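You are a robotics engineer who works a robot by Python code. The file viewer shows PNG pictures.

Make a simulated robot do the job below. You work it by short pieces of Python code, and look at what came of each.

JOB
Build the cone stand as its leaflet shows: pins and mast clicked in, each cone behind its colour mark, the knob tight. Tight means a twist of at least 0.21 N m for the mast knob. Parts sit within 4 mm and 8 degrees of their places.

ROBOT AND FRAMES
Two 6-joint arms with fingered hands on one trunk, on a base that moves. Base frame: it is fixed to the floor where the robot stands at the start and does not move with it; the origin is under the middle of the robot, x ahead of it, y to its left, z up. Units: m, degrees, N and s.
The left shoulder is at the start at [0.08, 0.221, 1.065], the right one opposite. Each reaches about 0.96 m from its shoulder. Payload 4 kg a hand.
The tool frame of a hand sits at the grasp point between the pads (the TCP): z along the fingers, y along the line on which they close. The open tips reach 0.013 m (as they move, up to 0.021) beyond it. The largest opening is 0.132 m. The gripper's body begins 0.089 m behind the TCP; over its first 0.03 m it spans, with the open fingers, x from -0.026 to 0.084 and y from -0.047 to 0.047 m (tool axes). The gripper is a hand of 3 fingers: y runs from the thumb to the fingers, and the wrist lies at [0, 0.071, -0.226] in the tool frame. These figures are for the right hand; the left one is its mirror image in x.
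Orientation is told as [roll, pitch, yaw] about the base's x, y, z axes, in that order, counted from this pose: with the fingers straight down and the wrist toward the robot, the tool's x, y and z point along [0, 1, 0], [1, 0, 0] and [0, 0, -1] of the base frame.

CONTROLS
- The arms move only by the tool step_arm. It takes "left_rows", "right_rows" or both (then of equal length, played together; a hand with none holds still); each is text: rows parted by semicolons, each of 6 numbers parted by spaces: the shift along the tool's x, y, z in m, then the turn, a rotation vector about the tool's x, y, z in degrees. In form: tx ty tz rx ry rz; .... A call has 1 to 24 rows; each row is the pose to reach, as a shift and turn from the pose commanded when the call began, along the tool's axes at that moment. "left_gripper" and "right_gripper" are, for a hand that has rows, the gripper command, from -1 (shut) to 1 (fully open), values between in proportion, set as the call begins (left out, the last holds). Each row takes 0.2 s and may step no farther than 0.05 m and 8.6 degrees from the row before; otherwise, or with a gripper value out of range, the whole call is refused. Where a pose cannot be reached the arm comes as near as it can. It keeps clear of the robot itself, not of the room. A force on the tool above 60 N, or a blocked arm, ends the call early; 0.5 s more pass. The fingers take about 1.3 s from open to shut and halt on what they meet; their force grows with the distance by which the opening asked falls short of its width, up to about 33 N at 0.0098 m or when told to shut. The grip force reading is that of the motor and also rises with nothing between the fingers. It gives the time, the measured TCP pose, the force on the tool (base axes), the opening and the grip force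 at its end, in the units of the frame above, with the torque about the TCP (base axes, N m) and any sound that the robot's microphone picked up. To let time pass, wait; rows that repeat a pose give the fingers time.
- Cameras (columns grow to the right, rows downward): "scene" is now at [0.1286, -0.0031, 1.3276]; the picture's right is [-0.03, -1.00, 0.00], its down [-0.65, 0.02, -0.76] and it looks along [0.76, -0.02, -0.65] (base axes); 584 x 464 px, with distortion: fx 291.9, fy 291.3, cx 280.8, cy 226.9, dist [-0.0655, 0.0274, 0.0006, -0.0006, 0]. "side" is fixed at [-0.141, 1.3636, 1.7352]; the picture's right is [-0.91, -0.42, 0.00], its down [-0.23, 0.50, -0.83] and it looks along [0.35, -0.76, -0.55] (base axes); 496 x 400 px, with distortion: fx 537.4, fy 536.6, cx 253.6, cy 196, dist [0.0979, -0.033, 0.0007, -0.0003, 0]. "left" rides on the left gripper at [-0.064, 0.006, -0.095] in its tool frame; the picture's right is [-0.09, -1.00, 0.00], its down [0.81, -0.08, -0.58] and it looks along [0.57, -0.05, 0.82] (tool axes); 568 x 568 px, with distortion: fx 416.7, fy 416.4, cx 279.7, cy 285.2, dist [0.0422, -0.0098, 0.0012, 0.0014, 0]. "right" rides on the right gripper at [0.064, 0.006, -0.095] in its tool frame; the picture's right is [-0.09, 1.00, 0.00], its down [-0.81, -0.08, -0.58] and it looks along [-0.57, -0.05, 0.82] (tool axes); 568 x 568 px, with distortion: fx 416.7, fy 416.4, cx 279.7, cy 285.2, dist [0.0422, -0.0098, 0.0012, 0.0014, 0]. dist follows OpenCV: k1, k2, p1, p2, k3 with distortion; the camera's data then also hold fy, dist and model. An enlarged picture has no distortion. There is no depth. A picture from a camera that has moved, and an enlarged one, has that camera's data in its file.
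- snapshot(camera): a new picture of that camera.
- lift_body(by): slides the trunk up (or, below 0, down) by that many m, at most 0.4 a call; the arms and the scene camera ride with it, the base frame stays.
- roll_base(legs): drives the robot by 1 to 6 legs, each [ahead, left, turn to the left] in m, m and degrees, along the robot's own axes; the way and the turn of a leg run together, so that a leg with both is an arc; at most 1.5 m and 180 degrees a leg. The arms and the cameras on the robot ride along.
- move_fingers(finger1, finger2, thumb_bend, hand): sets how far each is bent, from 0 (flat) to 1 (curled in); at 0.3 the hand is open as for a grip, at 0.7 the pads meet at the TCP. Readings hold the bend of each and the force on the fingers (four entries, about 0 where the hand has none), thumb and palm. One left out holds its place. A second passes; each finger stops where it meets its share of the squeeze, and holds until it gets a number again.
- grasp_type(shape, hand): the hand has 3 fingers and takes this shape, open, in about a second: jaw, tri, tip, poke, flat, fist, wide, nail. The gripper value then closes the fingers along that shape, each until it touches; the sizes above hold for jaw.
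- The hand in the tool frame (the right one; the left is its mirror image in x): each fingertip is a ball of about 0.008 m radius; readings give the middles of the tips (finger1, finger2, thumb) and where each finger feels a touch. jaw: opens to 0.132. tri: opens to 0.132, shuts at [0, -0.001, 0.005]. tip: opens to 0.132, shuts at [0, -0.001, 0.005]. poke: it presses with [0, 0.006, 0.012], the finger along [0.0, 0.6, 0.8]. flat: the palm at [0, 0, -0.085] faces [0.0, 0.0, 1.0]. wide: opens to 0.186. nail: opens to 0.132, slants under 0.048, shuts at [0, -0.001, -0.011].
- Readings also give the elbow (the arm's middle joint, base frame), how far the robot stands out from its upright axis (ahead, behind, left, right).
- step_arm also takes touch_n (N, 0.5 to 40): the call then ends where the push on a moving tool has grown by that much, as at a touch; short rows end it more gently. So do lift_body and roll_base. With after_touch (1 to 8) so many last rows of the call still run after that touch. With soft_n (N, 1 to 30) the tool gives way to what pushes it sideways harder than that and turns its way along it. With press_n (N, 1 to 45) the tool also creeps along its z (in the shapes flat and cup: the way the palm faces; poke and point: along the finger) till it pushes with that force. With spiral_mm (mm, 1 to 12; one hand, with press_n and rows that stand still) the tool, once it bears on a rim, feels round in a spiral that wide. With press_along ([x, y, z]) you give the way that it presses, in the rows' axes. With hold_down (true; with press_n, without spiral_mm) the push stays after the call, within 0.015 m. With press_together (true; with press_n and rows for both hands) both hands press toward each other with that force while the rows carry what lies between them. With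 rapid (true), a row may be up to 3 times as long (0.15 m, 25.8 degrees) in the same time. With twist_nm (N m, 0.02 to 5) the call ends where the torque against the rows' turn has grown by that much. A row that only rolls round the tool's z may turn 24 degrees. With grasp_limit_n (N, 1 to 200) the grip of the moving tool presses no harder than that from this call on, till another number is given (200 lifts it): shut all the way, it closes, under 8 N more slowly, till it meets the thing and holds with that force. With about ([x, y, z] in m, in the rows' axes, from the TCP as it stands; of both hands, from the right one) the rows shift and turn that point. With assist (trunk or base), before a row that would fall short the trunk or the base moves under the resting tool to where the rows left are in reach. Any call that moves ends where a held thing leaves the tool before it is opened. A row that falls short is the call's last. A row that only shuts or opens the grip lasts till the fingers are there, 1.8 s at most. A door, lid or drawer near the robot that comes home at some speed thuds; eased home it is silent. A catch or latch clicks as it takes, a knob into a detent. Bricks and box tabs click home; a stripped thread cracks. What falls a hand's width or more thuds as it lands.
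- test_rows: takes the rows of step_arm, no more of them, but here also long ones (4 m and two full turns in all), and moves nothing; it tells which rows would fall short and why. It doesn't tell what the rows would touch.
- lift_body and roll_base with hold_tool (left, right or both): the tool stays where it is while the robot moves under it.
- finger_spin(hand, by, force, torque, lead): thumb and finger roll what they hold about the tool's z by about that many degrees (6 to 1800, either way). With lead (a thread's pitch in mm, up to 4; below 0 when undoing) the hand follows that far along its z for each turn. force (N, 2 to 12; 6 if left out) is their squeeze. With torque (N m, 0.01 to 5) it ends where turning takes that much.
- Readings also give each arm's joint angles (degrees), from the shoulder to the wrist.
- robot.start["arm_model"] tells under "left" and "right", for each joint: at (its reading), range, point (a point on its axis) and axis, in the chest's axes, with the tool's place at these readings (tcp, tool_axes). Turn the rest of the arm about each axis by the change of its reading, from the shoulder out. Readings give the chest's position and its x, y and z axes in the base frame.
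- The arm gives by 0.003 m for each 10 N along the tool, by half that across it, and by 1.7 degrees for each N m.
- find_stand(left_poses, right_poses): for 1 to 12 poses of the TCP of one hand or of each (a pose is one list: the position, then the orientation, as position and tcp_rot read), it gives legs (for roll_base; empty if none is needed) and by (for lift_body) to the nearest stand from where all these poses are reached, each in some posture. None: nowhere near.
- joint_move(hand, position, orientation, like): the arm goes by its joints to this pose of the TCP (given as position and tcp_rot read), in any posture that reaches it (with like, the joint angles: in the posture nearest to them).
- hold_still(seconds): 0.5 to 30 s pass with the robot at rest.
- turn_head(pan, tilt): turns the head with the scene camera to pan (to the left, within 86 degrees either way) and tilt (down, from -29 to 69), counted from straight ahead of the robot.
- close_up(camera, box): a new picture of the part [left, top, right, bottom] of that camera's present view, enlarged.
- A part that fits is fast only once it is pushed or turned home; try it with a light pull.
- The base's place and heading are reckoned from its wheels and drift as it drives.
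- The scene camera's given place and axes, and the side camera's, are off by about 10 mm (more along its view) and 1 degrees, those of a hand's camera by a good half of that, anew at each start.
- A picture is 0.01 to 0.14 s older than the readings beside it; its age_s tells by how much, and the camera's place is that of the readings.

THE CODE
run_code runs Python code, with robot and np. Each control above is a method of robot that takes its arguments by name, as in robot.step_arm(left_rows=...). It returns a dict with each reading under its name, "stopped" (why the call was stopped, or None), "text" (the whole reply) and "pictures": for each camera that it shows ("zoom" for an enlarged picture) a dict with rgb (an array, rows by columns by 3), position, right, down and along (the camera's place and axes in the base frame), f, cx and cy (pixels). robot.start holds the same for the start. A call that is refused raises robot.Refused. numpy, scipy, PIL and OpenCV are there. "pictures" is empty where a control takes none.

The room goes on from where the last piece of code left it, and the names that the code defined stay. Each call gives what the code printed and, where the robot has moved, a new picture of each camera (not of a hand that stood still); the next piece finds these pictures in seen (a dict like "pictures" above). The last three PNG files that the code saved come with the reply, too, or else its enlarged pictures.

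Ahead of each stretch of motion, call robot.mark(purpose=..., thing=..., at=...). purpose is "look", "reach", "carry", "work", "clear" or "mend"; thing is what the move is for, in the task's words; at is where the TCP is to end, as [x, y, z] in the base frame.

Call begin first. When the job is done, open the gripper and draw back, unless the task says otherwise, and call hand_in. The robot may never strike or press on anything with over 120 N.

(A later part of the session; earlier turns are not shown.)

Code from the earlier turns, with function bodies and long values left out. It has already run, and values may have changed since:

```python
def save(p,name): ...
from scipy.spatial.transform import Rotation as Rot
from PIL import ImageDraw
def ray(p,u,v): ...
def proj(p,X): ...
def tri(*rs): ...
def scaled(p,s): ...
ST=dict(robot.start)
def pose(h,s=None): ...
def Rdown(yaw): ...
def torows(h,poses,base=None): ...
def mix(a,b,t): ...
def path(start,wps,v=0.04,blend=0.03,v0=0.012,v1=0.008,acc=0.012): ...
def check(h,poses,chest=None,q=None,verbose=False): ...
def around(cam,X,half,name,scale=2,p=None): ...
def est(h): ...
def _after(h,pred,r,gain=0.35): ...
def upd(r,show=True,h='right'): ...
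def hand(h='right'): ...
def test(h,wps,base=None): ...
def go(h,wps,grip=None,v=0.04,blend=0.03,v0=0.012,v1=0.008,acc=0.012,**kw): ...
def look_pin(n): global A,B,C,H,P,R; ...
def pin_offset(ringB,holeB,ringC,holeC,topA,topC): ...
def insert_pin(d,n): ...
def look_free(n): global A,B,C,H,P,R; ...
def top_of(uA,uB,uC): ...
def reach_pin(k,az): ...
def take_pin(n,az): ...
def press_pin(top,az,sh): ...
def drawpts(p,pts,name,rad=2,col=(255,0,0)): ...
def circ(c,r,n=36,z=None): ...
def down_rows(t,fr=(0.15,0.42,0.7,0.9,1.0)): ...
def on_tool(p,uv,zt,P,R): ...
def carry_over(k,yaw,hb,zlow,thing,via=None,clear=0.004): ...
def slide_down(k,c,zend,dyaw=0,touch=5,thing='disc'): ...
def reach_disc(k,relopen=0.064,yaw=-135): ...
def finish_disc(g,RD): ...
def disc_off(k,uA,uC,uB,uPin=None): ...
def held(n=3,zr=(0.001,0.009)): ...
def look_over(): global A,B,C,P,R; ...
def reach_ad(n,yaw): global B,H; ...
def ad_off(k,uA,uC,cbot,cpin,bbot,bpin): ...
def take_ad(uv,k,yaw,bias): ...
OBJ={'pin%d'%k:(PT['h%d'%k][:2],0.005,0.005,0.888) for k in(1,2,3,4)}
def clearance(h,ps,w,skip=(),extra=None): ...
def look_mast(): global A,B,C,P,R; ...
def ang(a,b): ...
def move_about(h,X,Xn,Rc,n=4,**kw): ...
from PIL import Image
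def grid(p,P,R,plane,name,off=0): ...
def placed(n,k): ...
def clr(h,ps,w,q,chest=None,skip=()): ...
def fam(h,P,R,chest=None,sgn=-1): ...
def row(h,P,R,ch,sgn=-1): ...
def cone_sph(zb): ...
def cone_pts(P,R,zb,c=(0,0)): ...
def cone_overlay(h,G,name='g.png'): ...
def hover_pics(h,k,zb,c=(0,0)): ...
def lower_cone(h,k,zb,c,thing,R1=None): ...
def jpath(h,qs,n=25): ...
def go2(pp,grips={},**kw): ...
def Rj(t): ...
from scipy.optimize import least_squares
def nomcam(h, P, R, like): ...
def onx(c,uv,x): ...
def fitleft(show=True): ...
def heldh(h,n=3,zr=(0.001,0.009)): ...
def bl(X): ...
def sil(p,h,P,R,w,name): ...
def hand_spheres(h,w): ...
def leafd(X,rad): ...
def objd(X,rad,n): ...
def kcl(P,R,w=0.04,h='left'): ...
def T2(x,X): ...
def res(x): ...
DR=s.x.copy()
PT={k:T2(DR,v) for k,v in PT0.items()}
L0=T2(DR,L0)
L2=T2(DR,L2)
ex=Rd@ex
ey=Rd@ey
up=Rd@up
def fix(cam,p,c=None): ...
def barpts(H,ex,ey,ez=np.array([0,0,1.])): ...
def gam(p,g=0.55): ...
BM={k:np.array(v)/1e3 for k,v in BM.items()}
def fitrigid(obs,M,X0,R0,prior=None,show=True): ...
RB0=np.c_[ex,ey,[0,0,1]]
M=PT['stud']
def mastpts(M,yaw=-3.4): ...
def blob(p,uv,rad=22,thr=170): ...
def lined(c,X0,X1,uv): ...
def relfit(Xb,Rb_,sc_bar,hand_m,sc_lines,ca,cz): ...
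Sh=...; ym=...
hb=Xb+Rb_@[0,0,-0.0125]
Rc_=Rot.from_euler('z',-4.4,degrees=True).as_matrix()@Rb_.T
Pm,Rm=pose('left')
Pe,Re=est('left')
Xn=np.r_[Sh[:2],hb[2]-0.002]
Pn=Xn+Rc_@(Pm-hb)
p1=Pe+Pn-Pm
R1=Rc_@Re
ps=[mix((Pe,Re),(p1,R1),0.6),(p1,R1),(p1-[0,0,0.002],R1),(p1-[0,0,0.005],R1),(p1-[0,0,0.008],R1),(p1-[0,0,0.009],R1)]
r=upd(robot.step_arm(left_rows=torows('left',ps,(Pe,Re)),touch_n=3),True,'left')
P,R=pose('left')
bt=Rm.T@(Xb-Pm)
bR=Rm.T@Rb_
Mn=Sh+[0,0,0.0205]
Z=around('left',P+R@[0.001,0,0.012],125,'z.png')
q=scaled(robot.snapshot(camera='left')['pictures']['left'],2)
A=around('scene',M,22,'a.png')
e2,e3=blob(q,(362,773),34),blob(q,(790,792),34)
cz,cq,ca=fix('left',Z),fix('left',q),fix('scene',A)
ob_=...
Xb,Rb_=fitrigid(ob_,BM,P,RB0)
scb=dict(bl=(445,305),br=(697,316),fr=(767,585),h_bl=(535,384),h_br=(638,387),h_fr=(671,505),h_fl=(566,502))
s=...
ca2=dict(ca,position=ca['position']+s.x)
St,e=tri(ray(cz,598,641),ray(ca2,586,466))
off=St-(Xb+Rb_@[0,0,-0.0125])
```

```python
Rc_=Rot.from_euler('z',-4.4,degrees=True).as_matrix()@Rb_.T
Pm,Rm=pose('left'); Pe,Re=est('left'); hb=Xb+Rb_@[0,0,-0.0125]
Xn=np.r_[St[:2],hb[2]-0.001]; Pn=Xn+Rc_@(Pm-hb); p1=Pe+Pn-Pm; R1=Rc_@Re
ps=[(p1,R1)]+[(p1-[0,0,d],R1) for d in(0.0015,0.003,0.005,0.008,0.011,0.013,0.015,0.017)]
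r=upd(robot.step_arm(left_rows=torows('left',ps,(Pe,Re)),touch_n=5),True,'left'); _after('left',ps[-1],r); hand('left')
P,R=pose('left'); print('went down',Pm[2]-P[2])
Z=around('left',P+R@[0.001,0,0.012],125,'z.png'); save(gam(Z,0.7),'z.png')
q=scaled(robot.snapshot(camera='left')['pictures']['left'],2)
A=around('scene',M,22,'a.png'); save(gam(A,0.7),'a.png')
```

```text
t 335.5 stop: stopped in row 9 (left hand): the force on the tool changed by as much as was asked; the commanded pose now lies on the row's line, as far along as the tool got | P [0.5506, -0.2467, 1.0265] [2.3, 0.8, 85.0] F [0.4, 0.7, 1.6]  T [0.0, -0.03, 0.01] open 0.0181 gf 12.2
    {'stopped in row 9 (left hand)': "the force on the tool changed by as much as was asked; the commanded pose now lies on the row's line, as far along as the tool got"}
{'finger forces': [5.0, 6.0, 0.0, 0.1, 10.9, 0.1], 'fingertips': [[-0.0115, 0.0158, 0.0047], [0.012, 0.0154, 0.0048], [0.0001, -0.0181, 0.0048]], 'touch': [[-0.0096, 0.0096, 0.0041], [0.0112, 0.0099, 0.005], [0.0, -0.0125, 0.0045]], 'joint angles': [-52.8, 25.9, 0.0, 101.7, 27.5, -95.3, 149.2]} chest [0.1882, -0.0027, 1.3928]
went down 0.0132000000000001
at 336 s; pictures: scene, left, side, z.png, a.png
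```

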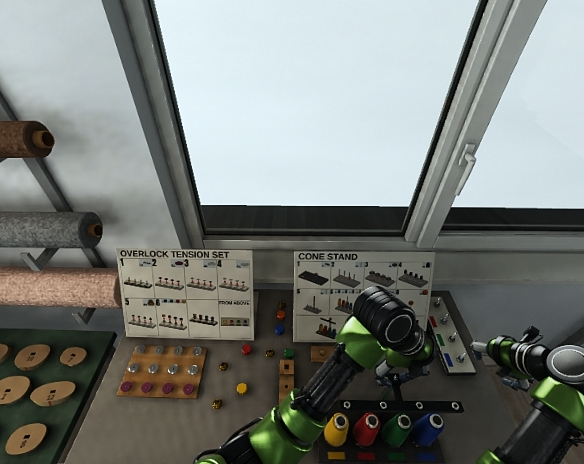

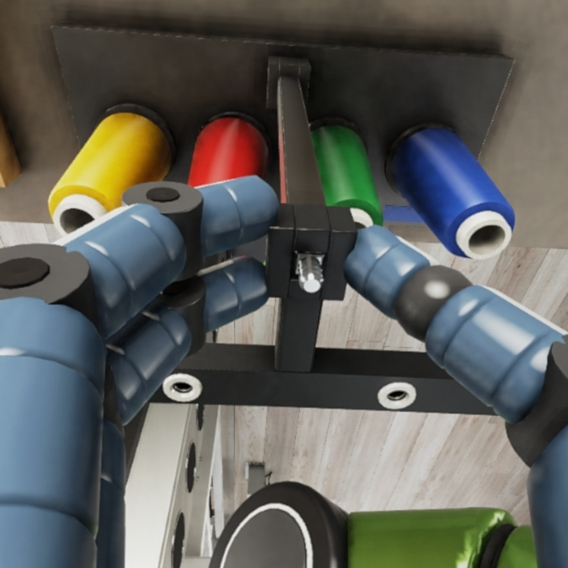

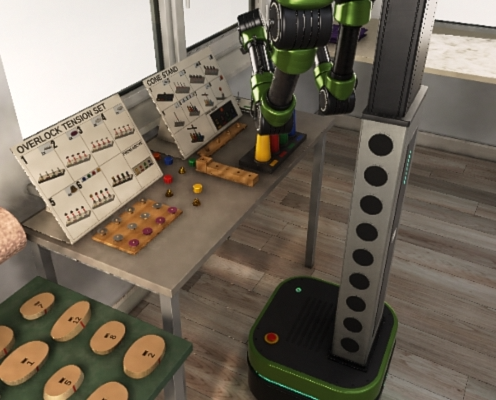

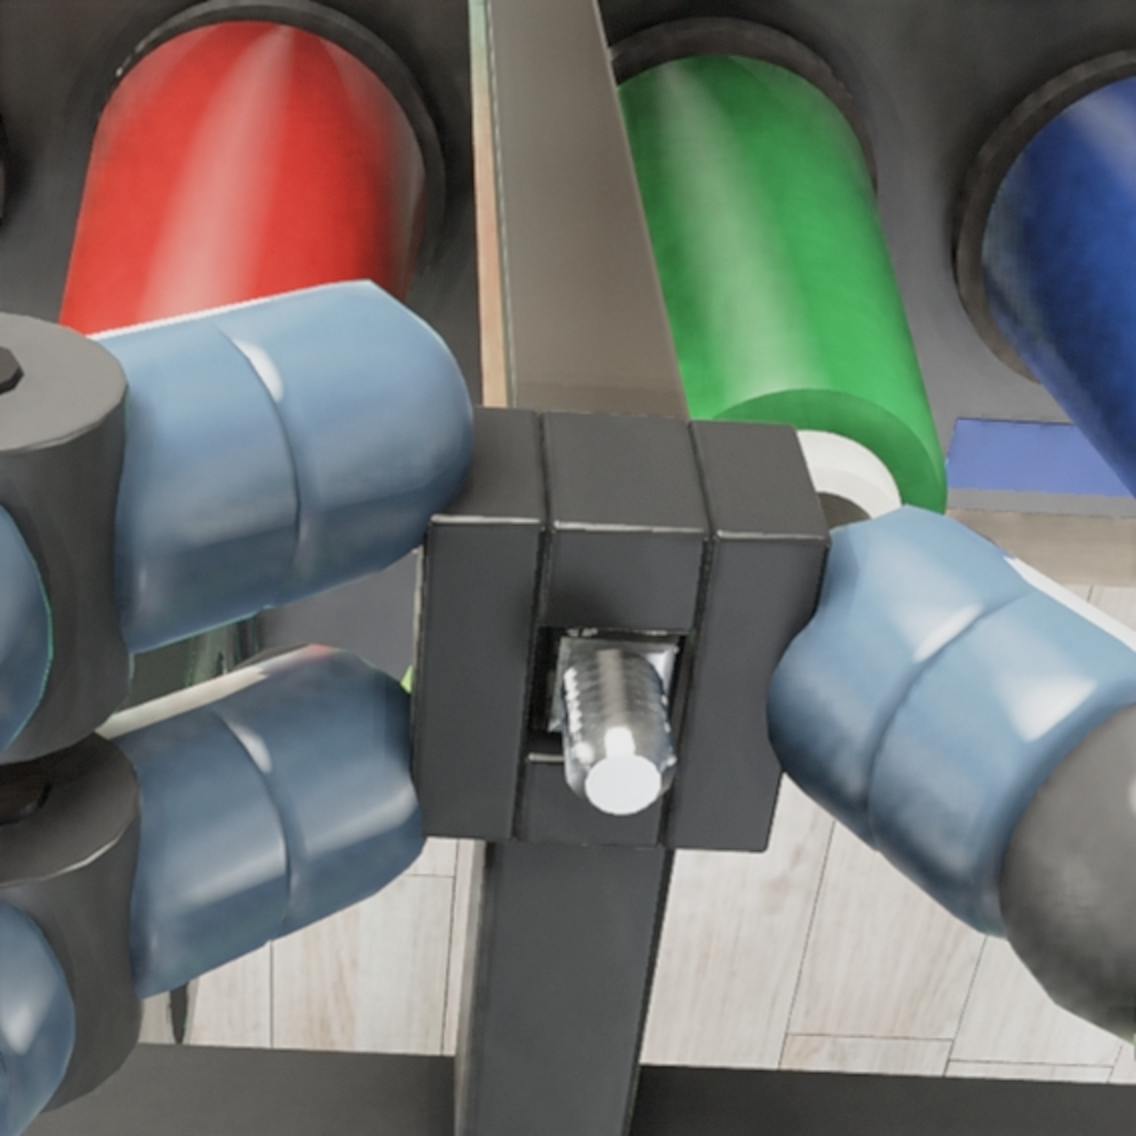

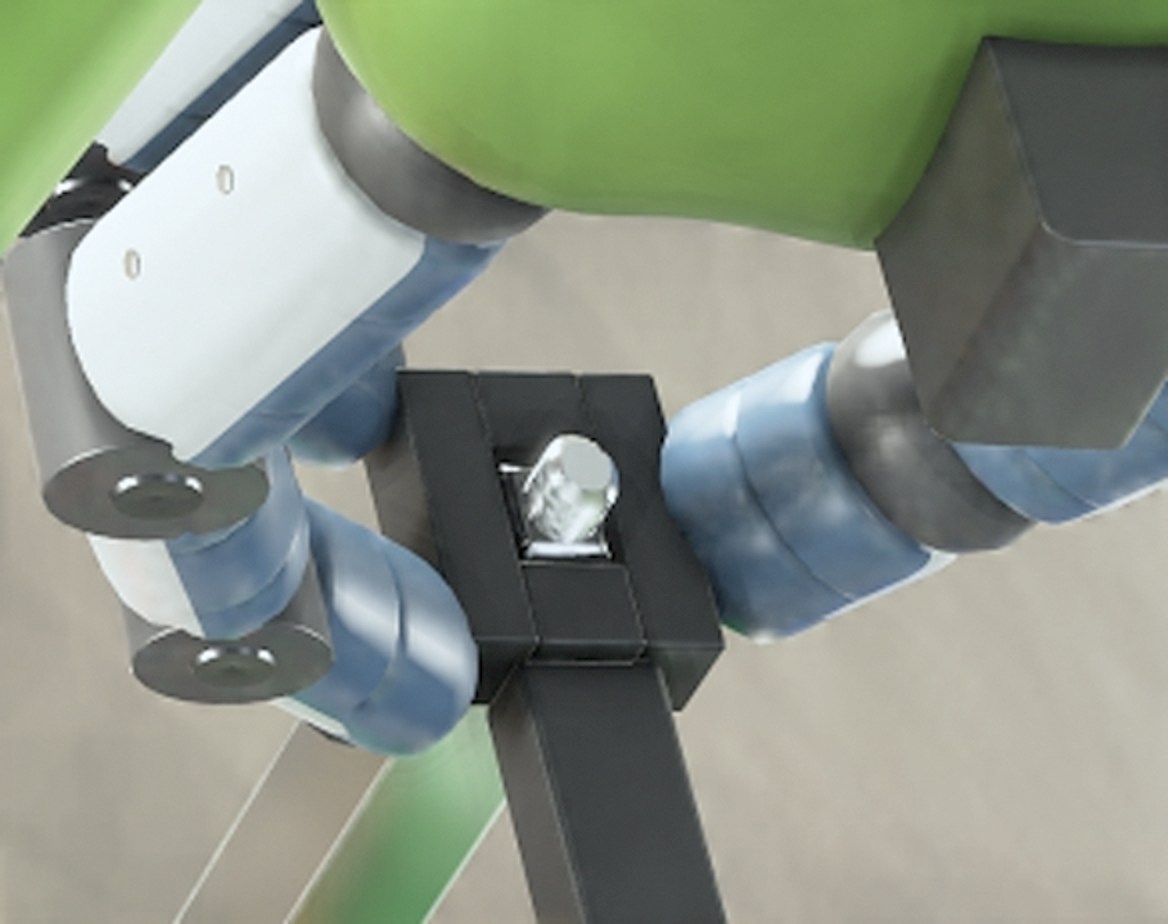

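```python
Zk2=around('scene',PT['knob']+[-0.02,0,0],26,'k.png')
drawpts(fix('scene',Zk2),list(circ(PT['knob'],0.015))+[np.r_[OBJ['bknob'][0],0.7988],np.r_[OBJ['spring'][0],0.798],L0,L0+up*0.05,L0+up*0.1],'k.png',col=(255,0,255))
def allcl(ps,w,h='left'):
    S=hand_spheres(h,w); out={}
    for i,(p,r_) in enumerate(ps):
        X=p+S[:,:3]@r_.T; a,b=leafd(X,S[:,3]); D={'leaf':a,'leaf2':b}
        for n in OBJ: D[n]=objd(X,S[:,3],n)
        for n,d in D.items():
            if d.min()<out.get(n,(9,))[0]: out[n]=(d.min(),i,int(d.argmin()))
    return {k:(round(float(v[0])*1e3,1),v[1],v[2]) for k,v in out.items() if v[0]<0.025}
K=PT['knob']; OBJ['rack']=(T2(DR,[0.674,-0.024,0])[:2],0.028,0.028,0.82); OBJ['oknob']=(K[:2].copy(),0.015,0.015,0.799)
def Rk(yaw,tilt): return Rot.from_rotvec(-ex*np.radians(tilt)).as_matrix()@Rdown(yaw)
for yaw,tilt in ((122,2.5),(125,2.5),(122,3.5)):
  for oy in (0.012,0.016,0.02):
    w=[(np.r_[K[:2],0.90]+ex*-0.13+ey*oy,Rk(yaw,0)),(np.r_[K[:2],0.828]+ex*-0.05+ey*oy,Rk(yaw,0)),(np.r_[K[:2],0.824]+ey*oy*0.5-ex*0.01,Rk(yaw,tilt*.6)),(np.r_[K[:2],0.818],Rk(yaw,tilt)),(np.r_[K[:2],0.7955],Rk(yaw,tilt))]
    pp=path(w[0],w[1:],0.004,[0.03,0.01,0.003],0.004,0.004,0.004); print(yaw,tilt,oy,allcl(pp,0.042))
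```

```text
122 2.5 0.012 {'leaf': (1.4, 23, 32), 'leaf2': (7.6, 25, 46), 'bknob': (7.4, 45, 13), 'spring': (16.3, 45, 24), 'oknob': (6.2, 44, 24)}
122 2.5 0.016 {'leaf': (5.1, 39, 36), 'leaf2': (3.8, 24, 46), 'bknob': (7.4, 45, 13), 'spring': (16.3, 45, 24), 'oknob': (6.2, 44, 24)}
122 2.5 0.02 {'leaf': (5.3, 40, 36), 'leaf2': (-0.1, 24, 46), 'bknob': (7.4, 45, 13), 'spring': (16.3, 45, 24), 'oknob': (6.2, 44, 24)}
125 2.5 0.012 {'leaf': (2.9, 23, 32), 'leaf2': (4.7, 25, 46), 'bknob': (5.7, 45, 13), 'spring': (14.8, 45, 24), 'oknob': (6.2, 44, 24)}
125 2.5 0.016 {'leaf': (5.9, 39, 36), 'leaf2': (0.9, 25, 46), 'bknob': (5.7, 45, 13), 'spring': (14.8, 45, 24), 'oknob': (6.2, 44, 24)}
125 2.5 0.02 {'leaf': (6.1, 40, 36), 'leaf2': (-2.8, 25, 46), 'bknob': (5.7, 45, 13), 'spring': (14.8, 45, 24), 'oknob': (6.2, 44, 24)}
122 3.5 0.012 {'leaf': (1.4, 23, 32), 'leaf2': (7.5, 25, 46), 'bknob': (7.4, 45, 13), 'spring': (16.6, 45, 24), 'oknob': (6.2, 44, 24)}
122 3.5 0.016 {'leaf': (5.3, 23, 32), 'leaf2': (3.7, 24, 46), 'bknob': (7.4, 45, 13), 'spring': (16.6, 45, 24), 'oknob': (6.2, 44, 24)}
122 3.5 0.02 {'leaf': (7.1, 40, 36), 'leaf2': (-0.2, 24, 46), 'bknob': (7.4, 45, 13), 'spring': (16.6, 45, 24), 'oknob': (6.2, 44, 24)}
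at 336 s; pictures: k.png
```

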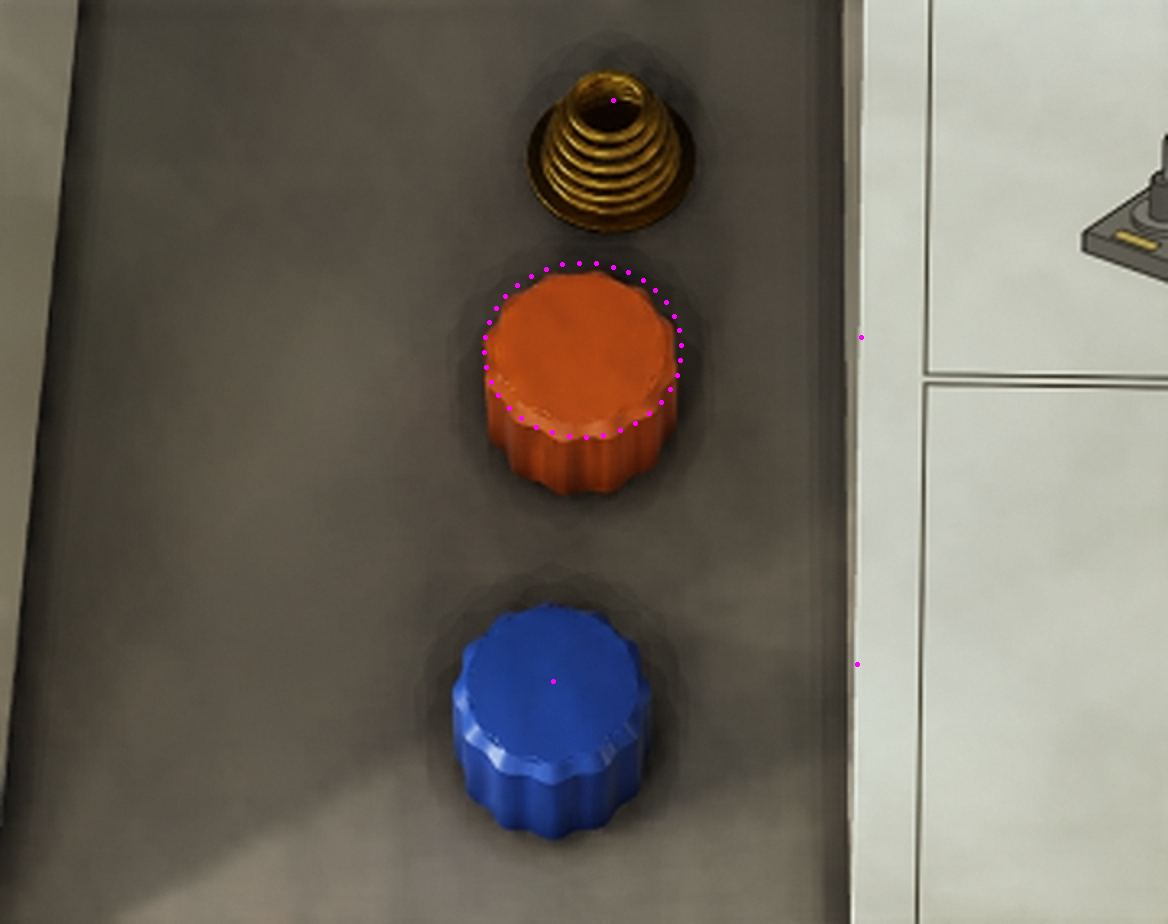

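```python
from scipy.optimize import minimize
S42=hand_spheres('left',0.042)
dense=[S42]
for f in range(3):
    F=S42[12*f:12*f+12]; dense.append((F[1:]+F[:-1])/2)
SD=np.vstack(dense)
def cl_pose(p,r_):
    X=p+SD[:,:3]@r_.T; a,b=leafd(X,SD[:,3]); return min(a.min(),b.min(),objd(X,SD[:,3],'bknob').min()+0.002,objd(X,SD[:,3],'spring').min()+0.002,objd(X,SD[:,3],'oknob').min()+0.003)
for dx in (-0.12,-0.1,-0.09,-0.08,-0.07,-0.06,-0.05,-0.04,-0.03,-0.02,-0.01,0):
    out=[]
    for yaw in (105,112,118,124):
        best=max((cl_pose(np.r_[K[:2],0.824]+ex*dx+ey*oy,Rk(yaw,1.5)),oy) for oy in np.arange(0,0.035,0.001))
        lo=[oy for oy in np.arange(0,0.035,0.001) if cl_pose(np.r_[K[:2],0.824]+ex*dx+ey*oy,Rk(yaw,1.5))>0.006]
        out.append((yaw,round(best[0]*1e3,1),round(best[1]*1e3),(round(lo[0]*1e3),round(lo[-1]*1e3)) if lo else None))
    print(dx,[tuple(map(lambda v:v if not isinstance(v,np.floating) else float(v),o)) for o in out])
```

```text
-0.12 [(105, 36.4, 20, (0, 34)), (112, 34.5, 21, (0, 34)), (118, 33.7, 22, (0, 34)), (124, 31.6, 34, (0, 34))]
-0.1 [(105, 23.1, 21, (0, 34)), (112, 20.6, 20, (0, 34)), (118, 19.3, 19, (0, 34)), (124, 17.9, 17, (1, 34))]
-0.09 [(105, 17.4, 21, (4, 34)), (112, 15.2, 19, (8, 33)), (118, 14.1, 17, (8, 34)), (124, 14.3, 17, (8, 34))]
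-0.08 [(105, 14.2, 22, (13, 30)), (112, 10.7, 18, (13, 24)), (118, 8.5, 16, (13, 20)), (124, 8.4, 15, (13, 19))]
-0.07 [(105, 10.5, 23, (18, 28)), (112, 7.3, 20, (19, 21)), (118, 5.2, 16, None), (124, 4.2, 13, None)]
-0.06 [(105, 6.9, 23, (22, 24)), (112, 6.5, 20, (20, 21)), (118, 4.5, 16, None), (124, 3.5, 11, None)]
-0.05 [(105, 4.9, 21, None), (112, 7.7, 20, (19, 22)), (118, 6.7, 15, (14, 15)), (124, 5.6, 9, None)]
-0.04 [(105, 4.4, 17, None), (112, 7.8, 16, (13, 17)), (118, 10.8, 15, (9, 21)), (124, 9.2, 8, (5, 11))]
-0.03 [(105, 7.2, 14, (12, 15)), (112, 10.0, 12, (8, 15)), (118, 12.4, 11, (4, 17)), (124, 12.8, 10, (2, 21))]
-0.02 [(105, 11.2, 12, (7, 18)), (112, 11.1, 11, (6, 16)), (118, 11.7, 11, (6, 17)), (124, 13.1, 12, (5, 19))]
-0.01 [(105, 13.6, 15, (8, 22)), (112, 12.4, 13, (7, 22)), (118, 12.3, 12, (6, 19)), (124, 13.3, 12, (5, 19))]
0 [(105, 13.9, 16, (8, 24)), (112, 15.0, 16, (7, 26)), (118, 15.2, 15, (5, 28)), (124, 15.2, 13, (4, 25))]
at 336 s; pictures: none, as the robot has not moved
```

```python
def kp(dx,oy,z,yaw,tilt): return (np.r_[K[:2],z]+ex*dx+ey*oy,Rk(yaw,tilt))
P,R=est('left')
wps=[(P+[0.004,0.002,0.036],R),(np.array([0.64,-0.13,1.04]),Rdown(98)),kp(-0.135,0.021,0.875,108,1),kp(-0.10,0.021,0.828,109,1.5)]
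kw=dict(v=0.045,blend=[0.014,0.08,0.03],v0=0.008,acc=0.012,v1=0.008)
ps=path(est('left'),wps,**kw); print(len(ps),check('left',ps),allcl(ps[:4],0.13),allcl(ps[4:],0.06),test('left',ps))
gap=[kp(-0.07,0.021,0.824,110,1.5),kp(-0.052,0.0205,0.824,112,1.5),kp(-0.038,0.0145,0.824,118,1.5),kp(-0.02,0.011,0.823,121,2),kp(-0.004,0.006,0.821,122,2.5),kp(0,0.002,0.818,122,3)]
pg=path(wps[-1],gap,0.008,0.008,0.005,0.003,0.003); print(len(pg),[round(cl_pose(*p)*1e3,1) for p in pg])
robot.mark(purpose='clear',thing='guide bar',at=wps[0][0].tolist())
r=upd(robot.grasp_type(shape='tip',hand='left'),True,'left'); hand('left'); print(ST['left_shape'],ST['left_bend'])
assert ST['left_opening']>0.1
robot.mark(purpose='reach',thing='mast knob',at=[K[0],K[1],0.796])
r=go('left',wps,grip=0.042,**kw); hand('left')
P,R=pose('left')
A=around('scene',[0.52,-0.246,0.97],90,'a.png')
C=around('side',P+[0.02,0,0.07],60,'c.png'); sil(fix('side',C),'left',P,R,0.042,'c.png')
A2=around('scene',P+[0.04,0,0.09],70,'b.png'); sil(fix('scene',A2),'left',P,R,0.042,'b.png')
```

```text
14 {'n': 14, 'margin': 14, 'err': np.float64(0.0), 'jump': 7, 'q': array([-16.,  17.,   0.,  80.,  35., -74., 122.])} {} {'leaf': (18.2, 9, 28), 'leaf2': (22.5, 9, 46), 'bknob': (23.2, 9, 24)} every row is in reach
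17 [np.float64(19.2), np.float64(14.5), np.float64(10.9), np.float64(8.7), np.float64(7.1), np.float64(6.9), np.float64(7.8), np.float64(8.8), np.float64(10.0), np.float64(11.0), np.float64(11.0), np.float64(11.1), np.float64(12.6), np.float64(11.3), np.float64(9.6), np.float64(8.3), np.float64(7.6)]
t 336.4 stop: None | P [0.5504, -0.2464, 1.0261] [2.4, 0.8, 85.0] F [0.4, -0.1, 0.1]  T [0.01, 0.01, -0.02] open 0.1306 gf 0.1
{'finger forces': [0.0, 0.0, 0.0, 0.0, 0.0, 0.0], 'fingertips': [[-0.0128, 0.0705, 0.0066], [0.0118, 0.0674, 0.0071], [-0.0001, -0.073, 0.0051]], 'joint angles': [-52.8, 25.9, 0.0, 101.7, 27.6, -95.2, 149.3]} chest [0.1881, -0.0025, 1.3928]
tip [0.32, 0.34, 0.3]
t 339.8 stop: None | P [0.7613, 0.013, 0.8292] [0.6, 1.5, 108.9] F [-0.7, -0.9, -0.4]  T [-0.02, 0.02, 0.02] open 0.0416 gf 0.1
{'finger forces': [0.0, 0.0, 0.0, 0.1, 0.0, 0.0], 'fingertips': [[-0.0117, 0.0291, 0.0049], [0.0123, 0.0292, 0.0053], [-0.0001, -0.0299, 0.0038]], 'joint angles': [-15.7, 16.8, 0.0, 80.6, 34.9, -74.2, 122.1]} chest [0.1901, -0.0014, 1.3935]
at 340 s; pictures: scene, left, side, a.png, c.png, b.png
```

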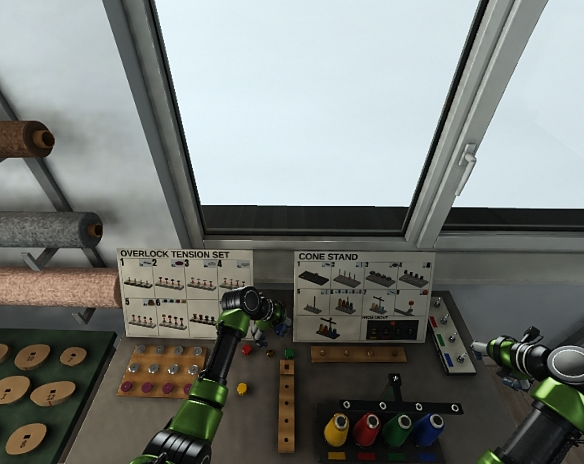

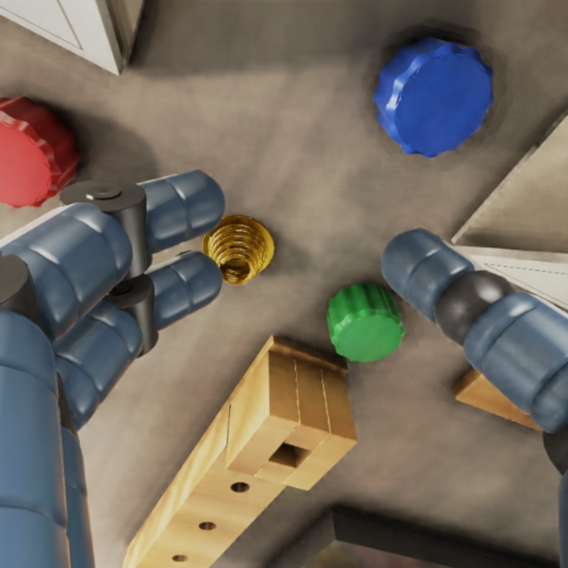

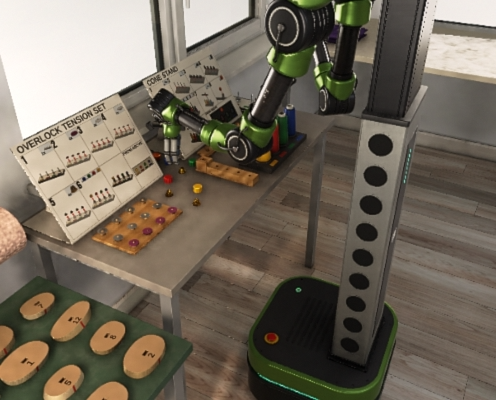

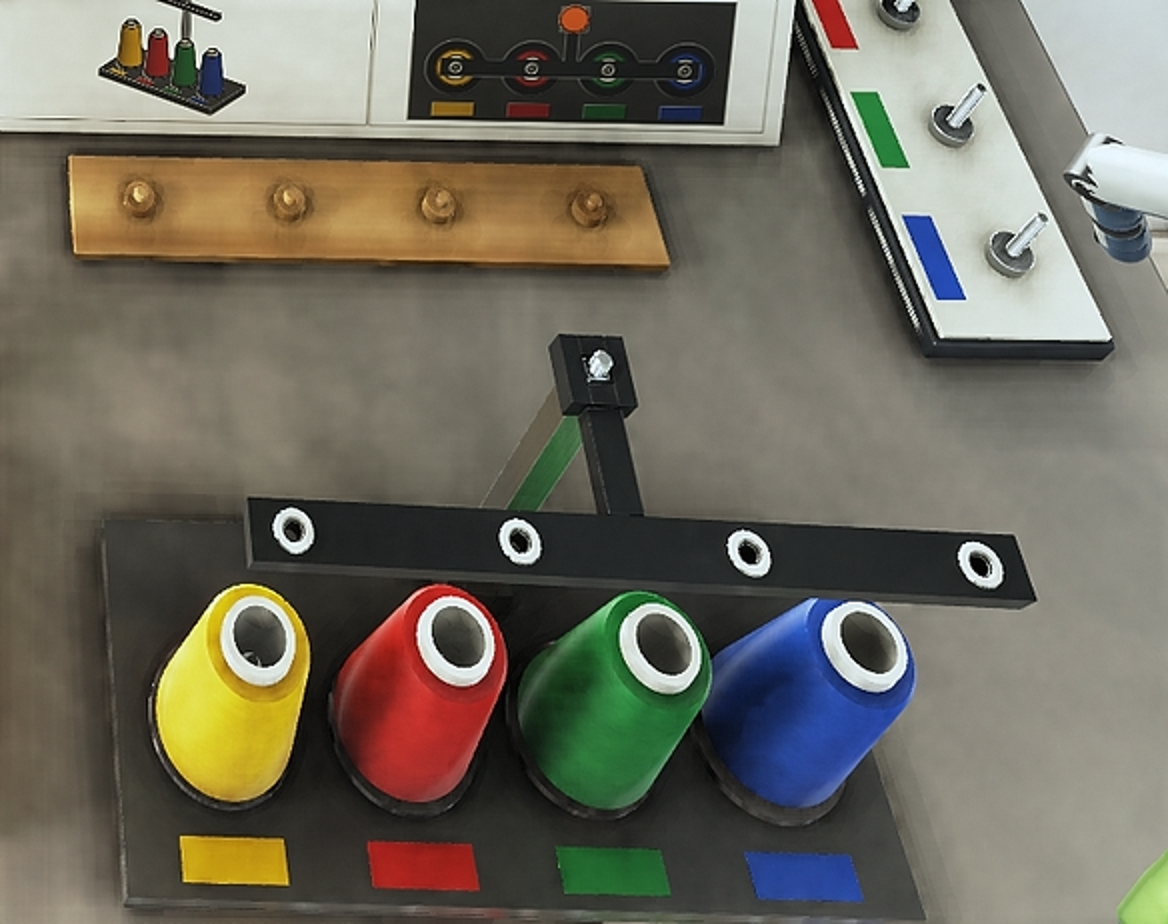

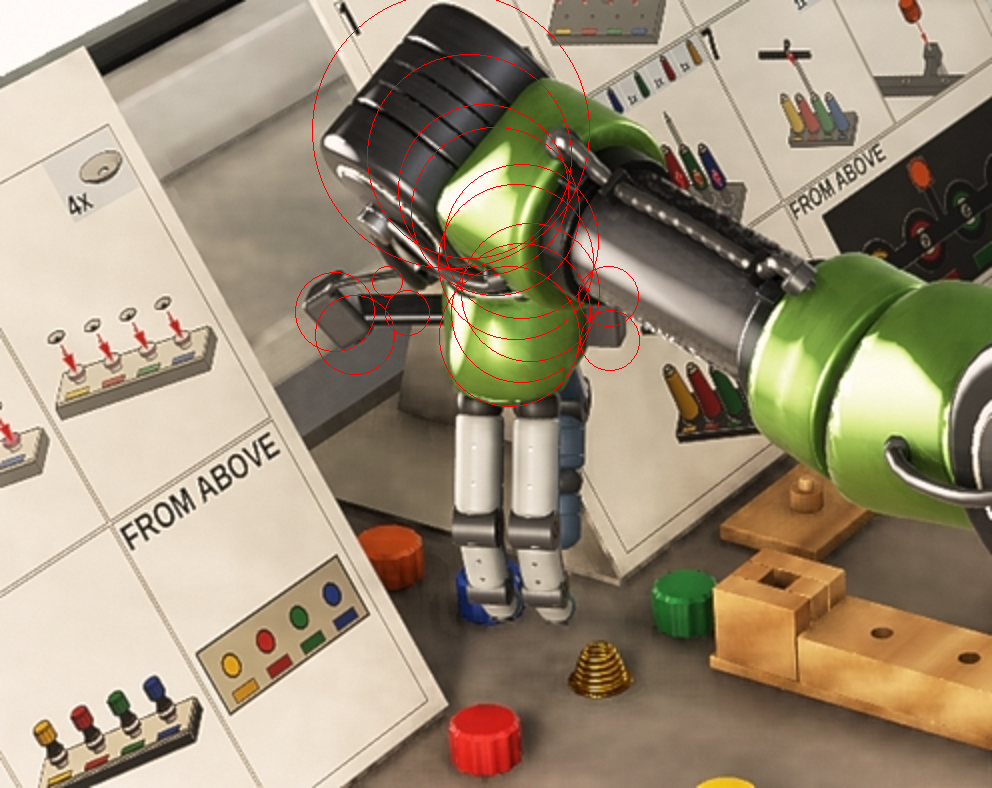

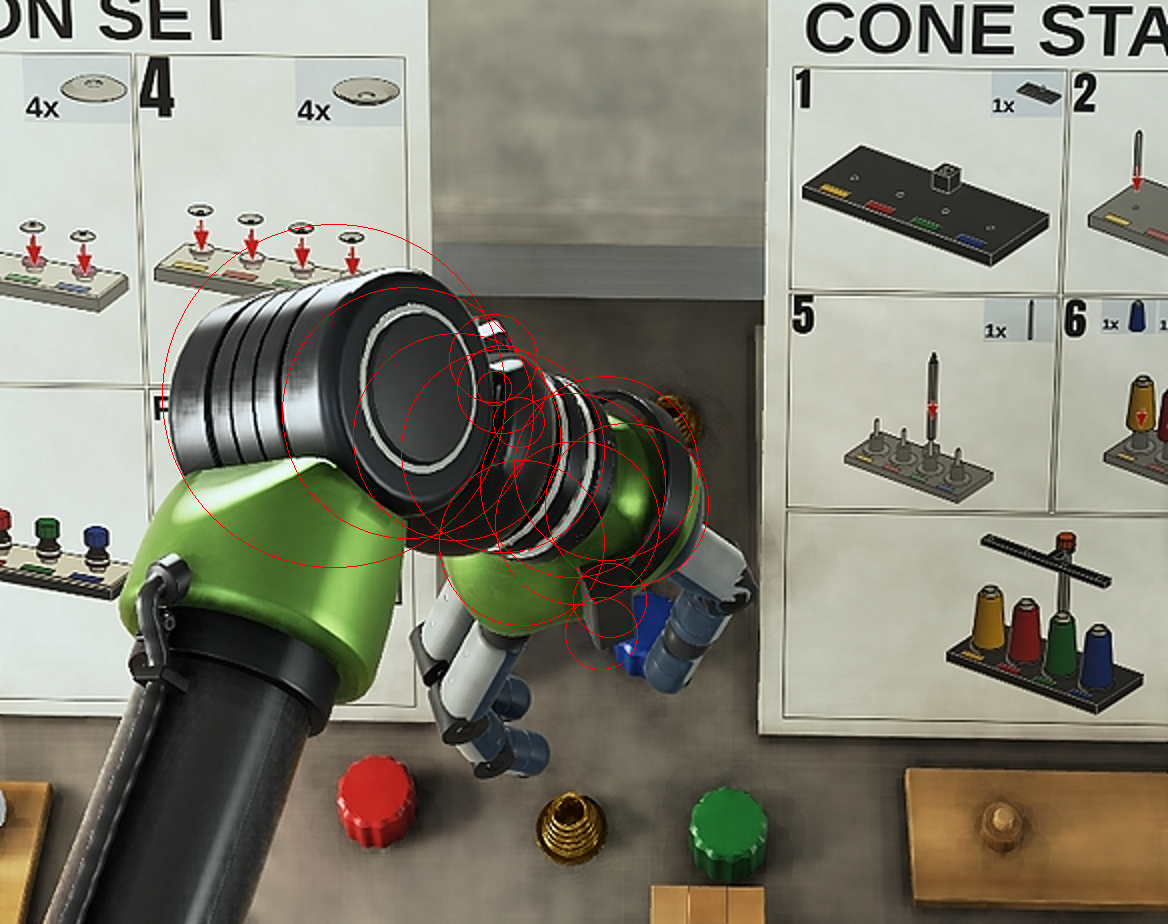

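```python
def sil2(p,h,P,R,w,name,idx=None):
    im=Image.fromarray(p['rgb']).copy(); d=ImageDraw.Draw(im)
    S=hand_spheres(h,w)
    for s in (S if idx is None else S[idx]):
        X=P+R@s[:3]; u,v=proj(p,X)[0]; rr=s[3]*p['f']/((X-p['position'])@p['along'])
        d.ellipse([u-rr,v-rr,u+rr,v+rr],outline=(255,0,0))
    for L in(L0,L2):
        for s in np.linspace(0,0.3,31):
            u,v=proj(p,L+up*s)[0]; d.ellipse([u-2,v-2,u+2,v+2],fill=(255,0,255))
    im.save(name)
A2=around('scene',P+[0.01,0,0.04],32,'b.png'); sil2(fix('scene',A2),'left',P,R,0.042,'b.png',[0,3,7,11,12,15,19,23,24,27,31,35])
q=scaled(robot.snapshot(camera='left')['pictures']['left'],2)
drawpts(fix('left',q),[L+up*s for L in(L0,L2) for s in np.linspace(0,0.06,7)]+list(circ(np.r_[OBJ['bknob'][0],0.7985],0.015))+[PT['r4'],PT['r3']],'g.png',col=(255,0,255))
```

```text
at 340 s; pictures: b.png, g.png
```

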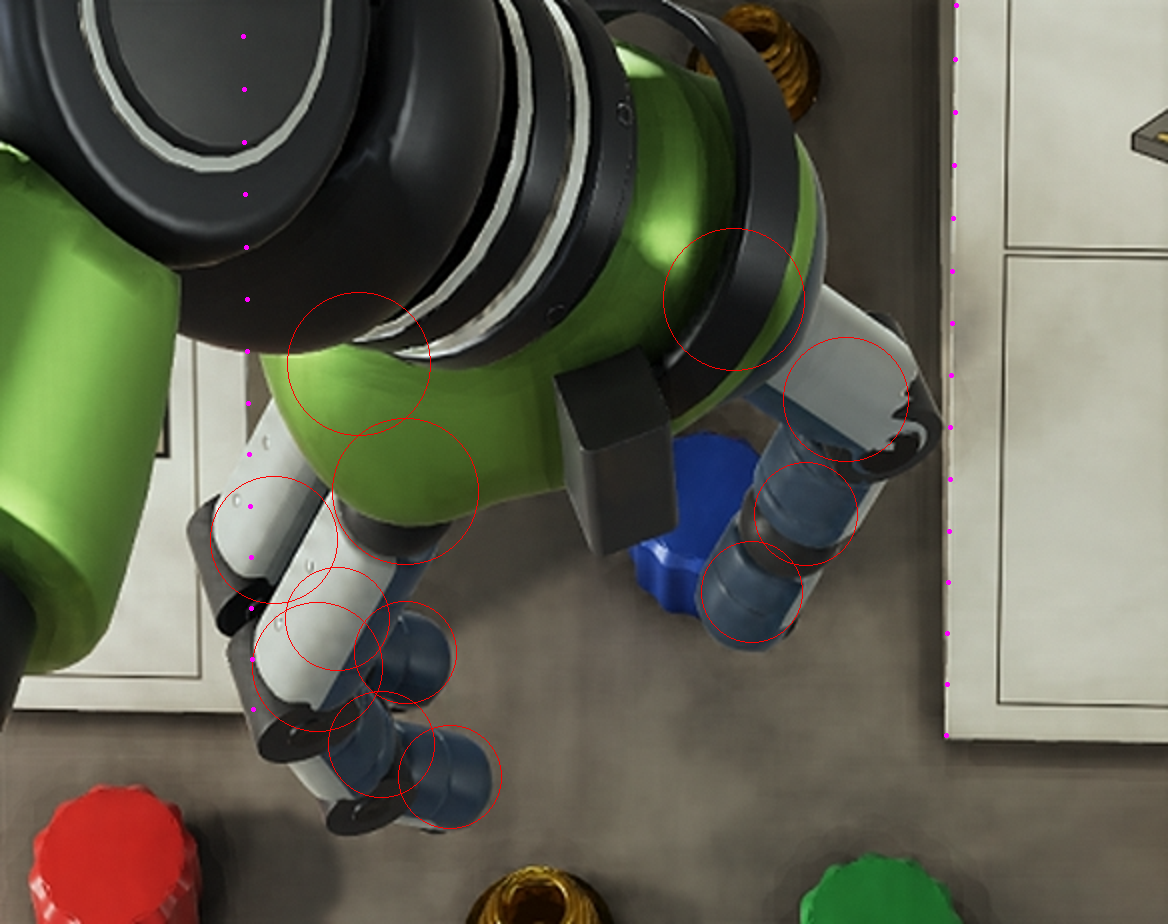

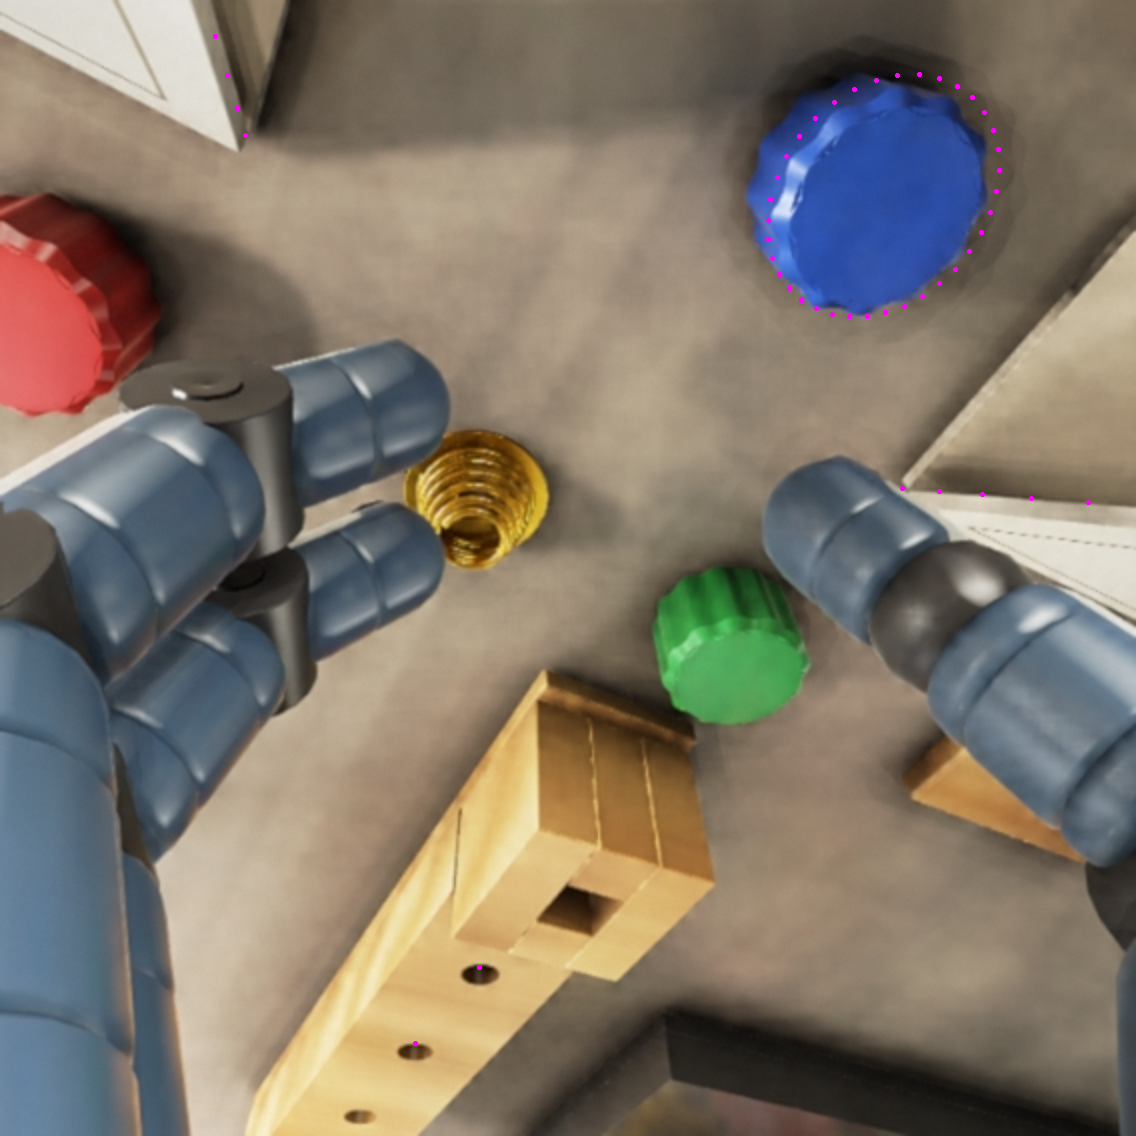

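```python
def hubs(w,h='left'):
    t=w/2+0.0088; s=(t-0.0215)/(0.074-0.0215); o=[]
    for x,sg,pip,rr,hl in((0.012,1,(0.0475+s*0.02,-0.0447-0.006*s),0.0112,0.0105),(-0.012,1,(0.0475+s*0.02,-0.0447-0.006*s),0.0112,0.0105),(0,-1,(0.0485+s*0.02,-0.0447-0.006*s),0.012,0.0115)):
        for e in(-1,1):
            for a in np.linspace(0,2*np.pi,12,endpoint=False): o.append([x+e*hl,sg*(pip[0]+rr*np.cos(a)),pip[1]+rr*np.sin(a),0.0003])
        # sleeve of the first link
        for f in (0.25,0.5,0.75):
            c=np.array(pip)*(1-f)+np.array([0.031,-0.088])*f
            for e in(-1,1): o.append([x+e*(hl-0.006),sg*(c[0]+0.005),c[1],0.006])
    return np.array(o)
def model(w):
    S=hand_spheres('left',w); d=[S,hubs(w)]
    for f in range(3):
        F=S[12*f:12*f+12]; d.append((F[1:]+F[:-1])/2)
    return np.vstack(d)
drawpts(fix('scene',A2),[P+R@s[:3] for s in hubs(0.042) if s[3]<0.001],'b.png')
def cl_pose(p,r_,SD,parts=False):
    X=p+SD[:,:3]@r_.T; a,b=leafd(X,SD[:,3]); v=(a.min(),b.min(),objd(X,SD[:,3],'bknob').min()+0.002,objd(X,SD[:,3],'spring').min()+0.002,objd(X,SD[:,3],'oknob').min()+0.003)
    return np.round(np.array(v)*1e3,1) if parts else min(v)
for w in (0.004,0.042):
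  SD=model(w); print('w',w)
  for dx in (-0.1,-0.09,-0.08,-0.07,-0.06,-0.05,-0.04,-0.03,-0.02,-0.01,0):
    out=[]
    for yaw in (105,112,118,124):
        v=[(cl_pose(*kp(dx,oy,0.824,yaw,1.5),SD),oy) for oy in np.arange(0,0.035,0.001)]; best=max(v)
        lo=[o for c_,o in v if c_>0.005]
        out.append((yaw,float(round(best[0]*1e3,1)),round(best[1]*1e3),(round(lo[0]*1e3),round(lo[-1]*1e3)) if lo else None))
    print(dx,out)
for yaw in(118,122,125):
    for tilt in (2,3,4): print(yaw,tilt,cl_pose(*kp(0,0,0.818,yaw,tilt),model(0.042),True),cl_pose(*kp(0,0,0.7955,yaw,tilt),model(0.042),True))
```

```text
w 0.004
-0.1 [(105, 24.9, 19, (0, 34)), (112, 22.0, 17, (0, 34)), (118, 21.5, 17, (0, 34)), (124, 23.0, 16, (0, 34))]
-0.09 [(105, 18.7, 20, (0, 34)), (112, 16.2, 17, (0, 34)), (118, 15.8, 15, (2, 34)), (124, 16.6, 13, (1, 34))]
-0.08 [(105, 14.7, 21, (9, 31)), (112, 12.4, 17, (9, 25)), (118, 11.7, 13, (6, 21)), (124, 9.1, 13, (4, 21))]
-0.07 [(105, 13.3, 22, (14, 30)), (112, 10.0, 17, (10, 22)), (118, 5.7, 15, (14, 16)), (124, 3.3, 14, None)]
-0.06 [(105, 9.3, 21, (14, 30)), (112, 6.4, 20, (19, 22)), (118, 3.5, 17, None), (124, 2.5, 12, None)]
-0.05 [(105, 4.4, 20, None), (112, 6.8, 21, (20, 24)), (118, 5.6, 16, (16, 16)), (124, 4.8, 9, None)]
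-0.04 [(105, 4.4, 19, None), (112, 7.2, 16, (13, 18)), (118, 10.6, 15, (8, 21)), (124, 8.5, 8, (5, 12))]
-0.03 [(105, 9.8, 18, (11, 23)), (112, 10.3, 13, (7, 19)), (118, 11.9, 12, (4, 18)), (124, 12.8, 10, (1, 21))]
-0.02 [(105, 14.0, 16, (7, 25)), (112, 14.0, 14, (5, 24)), (118, 12.9, 13, (5, 23)), (124, 13.3, 12, (4, 20))]
-0.01 [(105, 14.5, 18, (7, 30)), (112, 14.5, 18, (6, 28)), (118, 14.4, 16, (5, 27)), (124, 14.4, 14, (4, 26))]
0 [(105, 14.5, 19, (7, 28)), (112, 14.5, 20, (6, 30)), (118, 14.4, 21, (4, 31)), (124, 14.4, 20, (3, 31))]
w 0.042
-0.1 [(105, 22.5, 22, (0, 34)), (112, 19.4, 22, (0, 34)), (118, 19.0, 21, (0, 34)), (124, 17.7, 18, (0, 34))]
-0.09 [(105, 15.8, 24, (1, 34)), (112, 13.3, 21, (7, 34)), (118, 13.2, 19, (10, 34)), (124, 14.3, 17, (7, 34))]
-0.08 [(105, 11.4, 25, (17, 31)), (112, 9.1, 20, (16, 25)), (118, 8.5, 16, (12, 21)), (124, 6.5, 18, (12, 21))]
-0.07 [(105, 9.0, 25, (21, 30)), (112, 7.3, 20, (18, 22)), (118, 2.5, 19, None), (124, 0.9, 17, None)]
-0.06 [(105, 6.1, 24, (21, 25)), (112, 3.3, 24, None), (118, 0.5, 20, None), (124, 1.2, 13, None)]
-0.05 [(105, -0.2, 23, None), (112, 4.3, 24, None), (118, 3.9, 18, None), (124, 4.3, 10, None)]
-0.04 [(105, -0.3, 21, None), (112, 3.9, 14, None), (118, 8.3, 14, (11, 18)), (124, 7.5, 10, (6, 12))]
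-0.03 [(105, 5.3, 14, (14, 15)), (112, 5.7, 10, (10, 11)), (118, 8.5, 9, (6, 13)), (124, 11.6, 9, (1, 17))]
-0.02 [(105, 9.6, 13, (8, 17)), (112, 10.0, 10, (5, 17)), (118, 9.0, 9, (5, 13)), (124, 10.4, 9, (4, 14))]
-0.01 [(105, 11.6, 13, (7, 20)), (112, 12.4, 13, (6, 20)), (118, 11.3, 12, (5, 21)), (124, 10.8, 10, (4, 16))]
0 [(105, 13.9, 16, (7, 25)), (112, 13.8, 15, (6, 26)), (118, 14.9, 14, (4, 25)), (124, 14.2, 12, (3, 27))]
118 2 [ 3.  27.9 15.9 27.1 15.3] [ 4.7 22.  11.6 20.3  9.1]
118 3 [ 4.8 27.8 15.7 27.4 15.1] [ 7.1 20.7 11.5 20.6  9.2]
118 4 [ 6.7 27.7 15.4 27.6 14.7] [ 9.5 19.3 11.5 20.8  9.2]
122 2 [ 3.9 25.9 14.4 25.2 15.3] [ 5.3 26.1  9.4 18.2  9.1]
122 3 [ 5.7 25.7 14.1 25.5 15.1] [ 7.7 24.6  9.4 18.5  9.2]
122 4 [ 7.6 25.5 13.9 25.7 14.7] [10.1 22.5  9.4 18.7  9.2]
125 2 [ 4.7 24.9 13.3 23.9 15.2] [ 5.8 29.2  7.6 16.6  9.1]
125 3 [ 6.5 24.6 13.1 24.1 15.1] [ 8.1 27.   7.6 16.9  9.2]
125 4 [ 8.3 24.3 12.9 24.3 14.7] [10.5 24.6  7.7 17.1  9.2]
at 340 s; pictures: b.png
```

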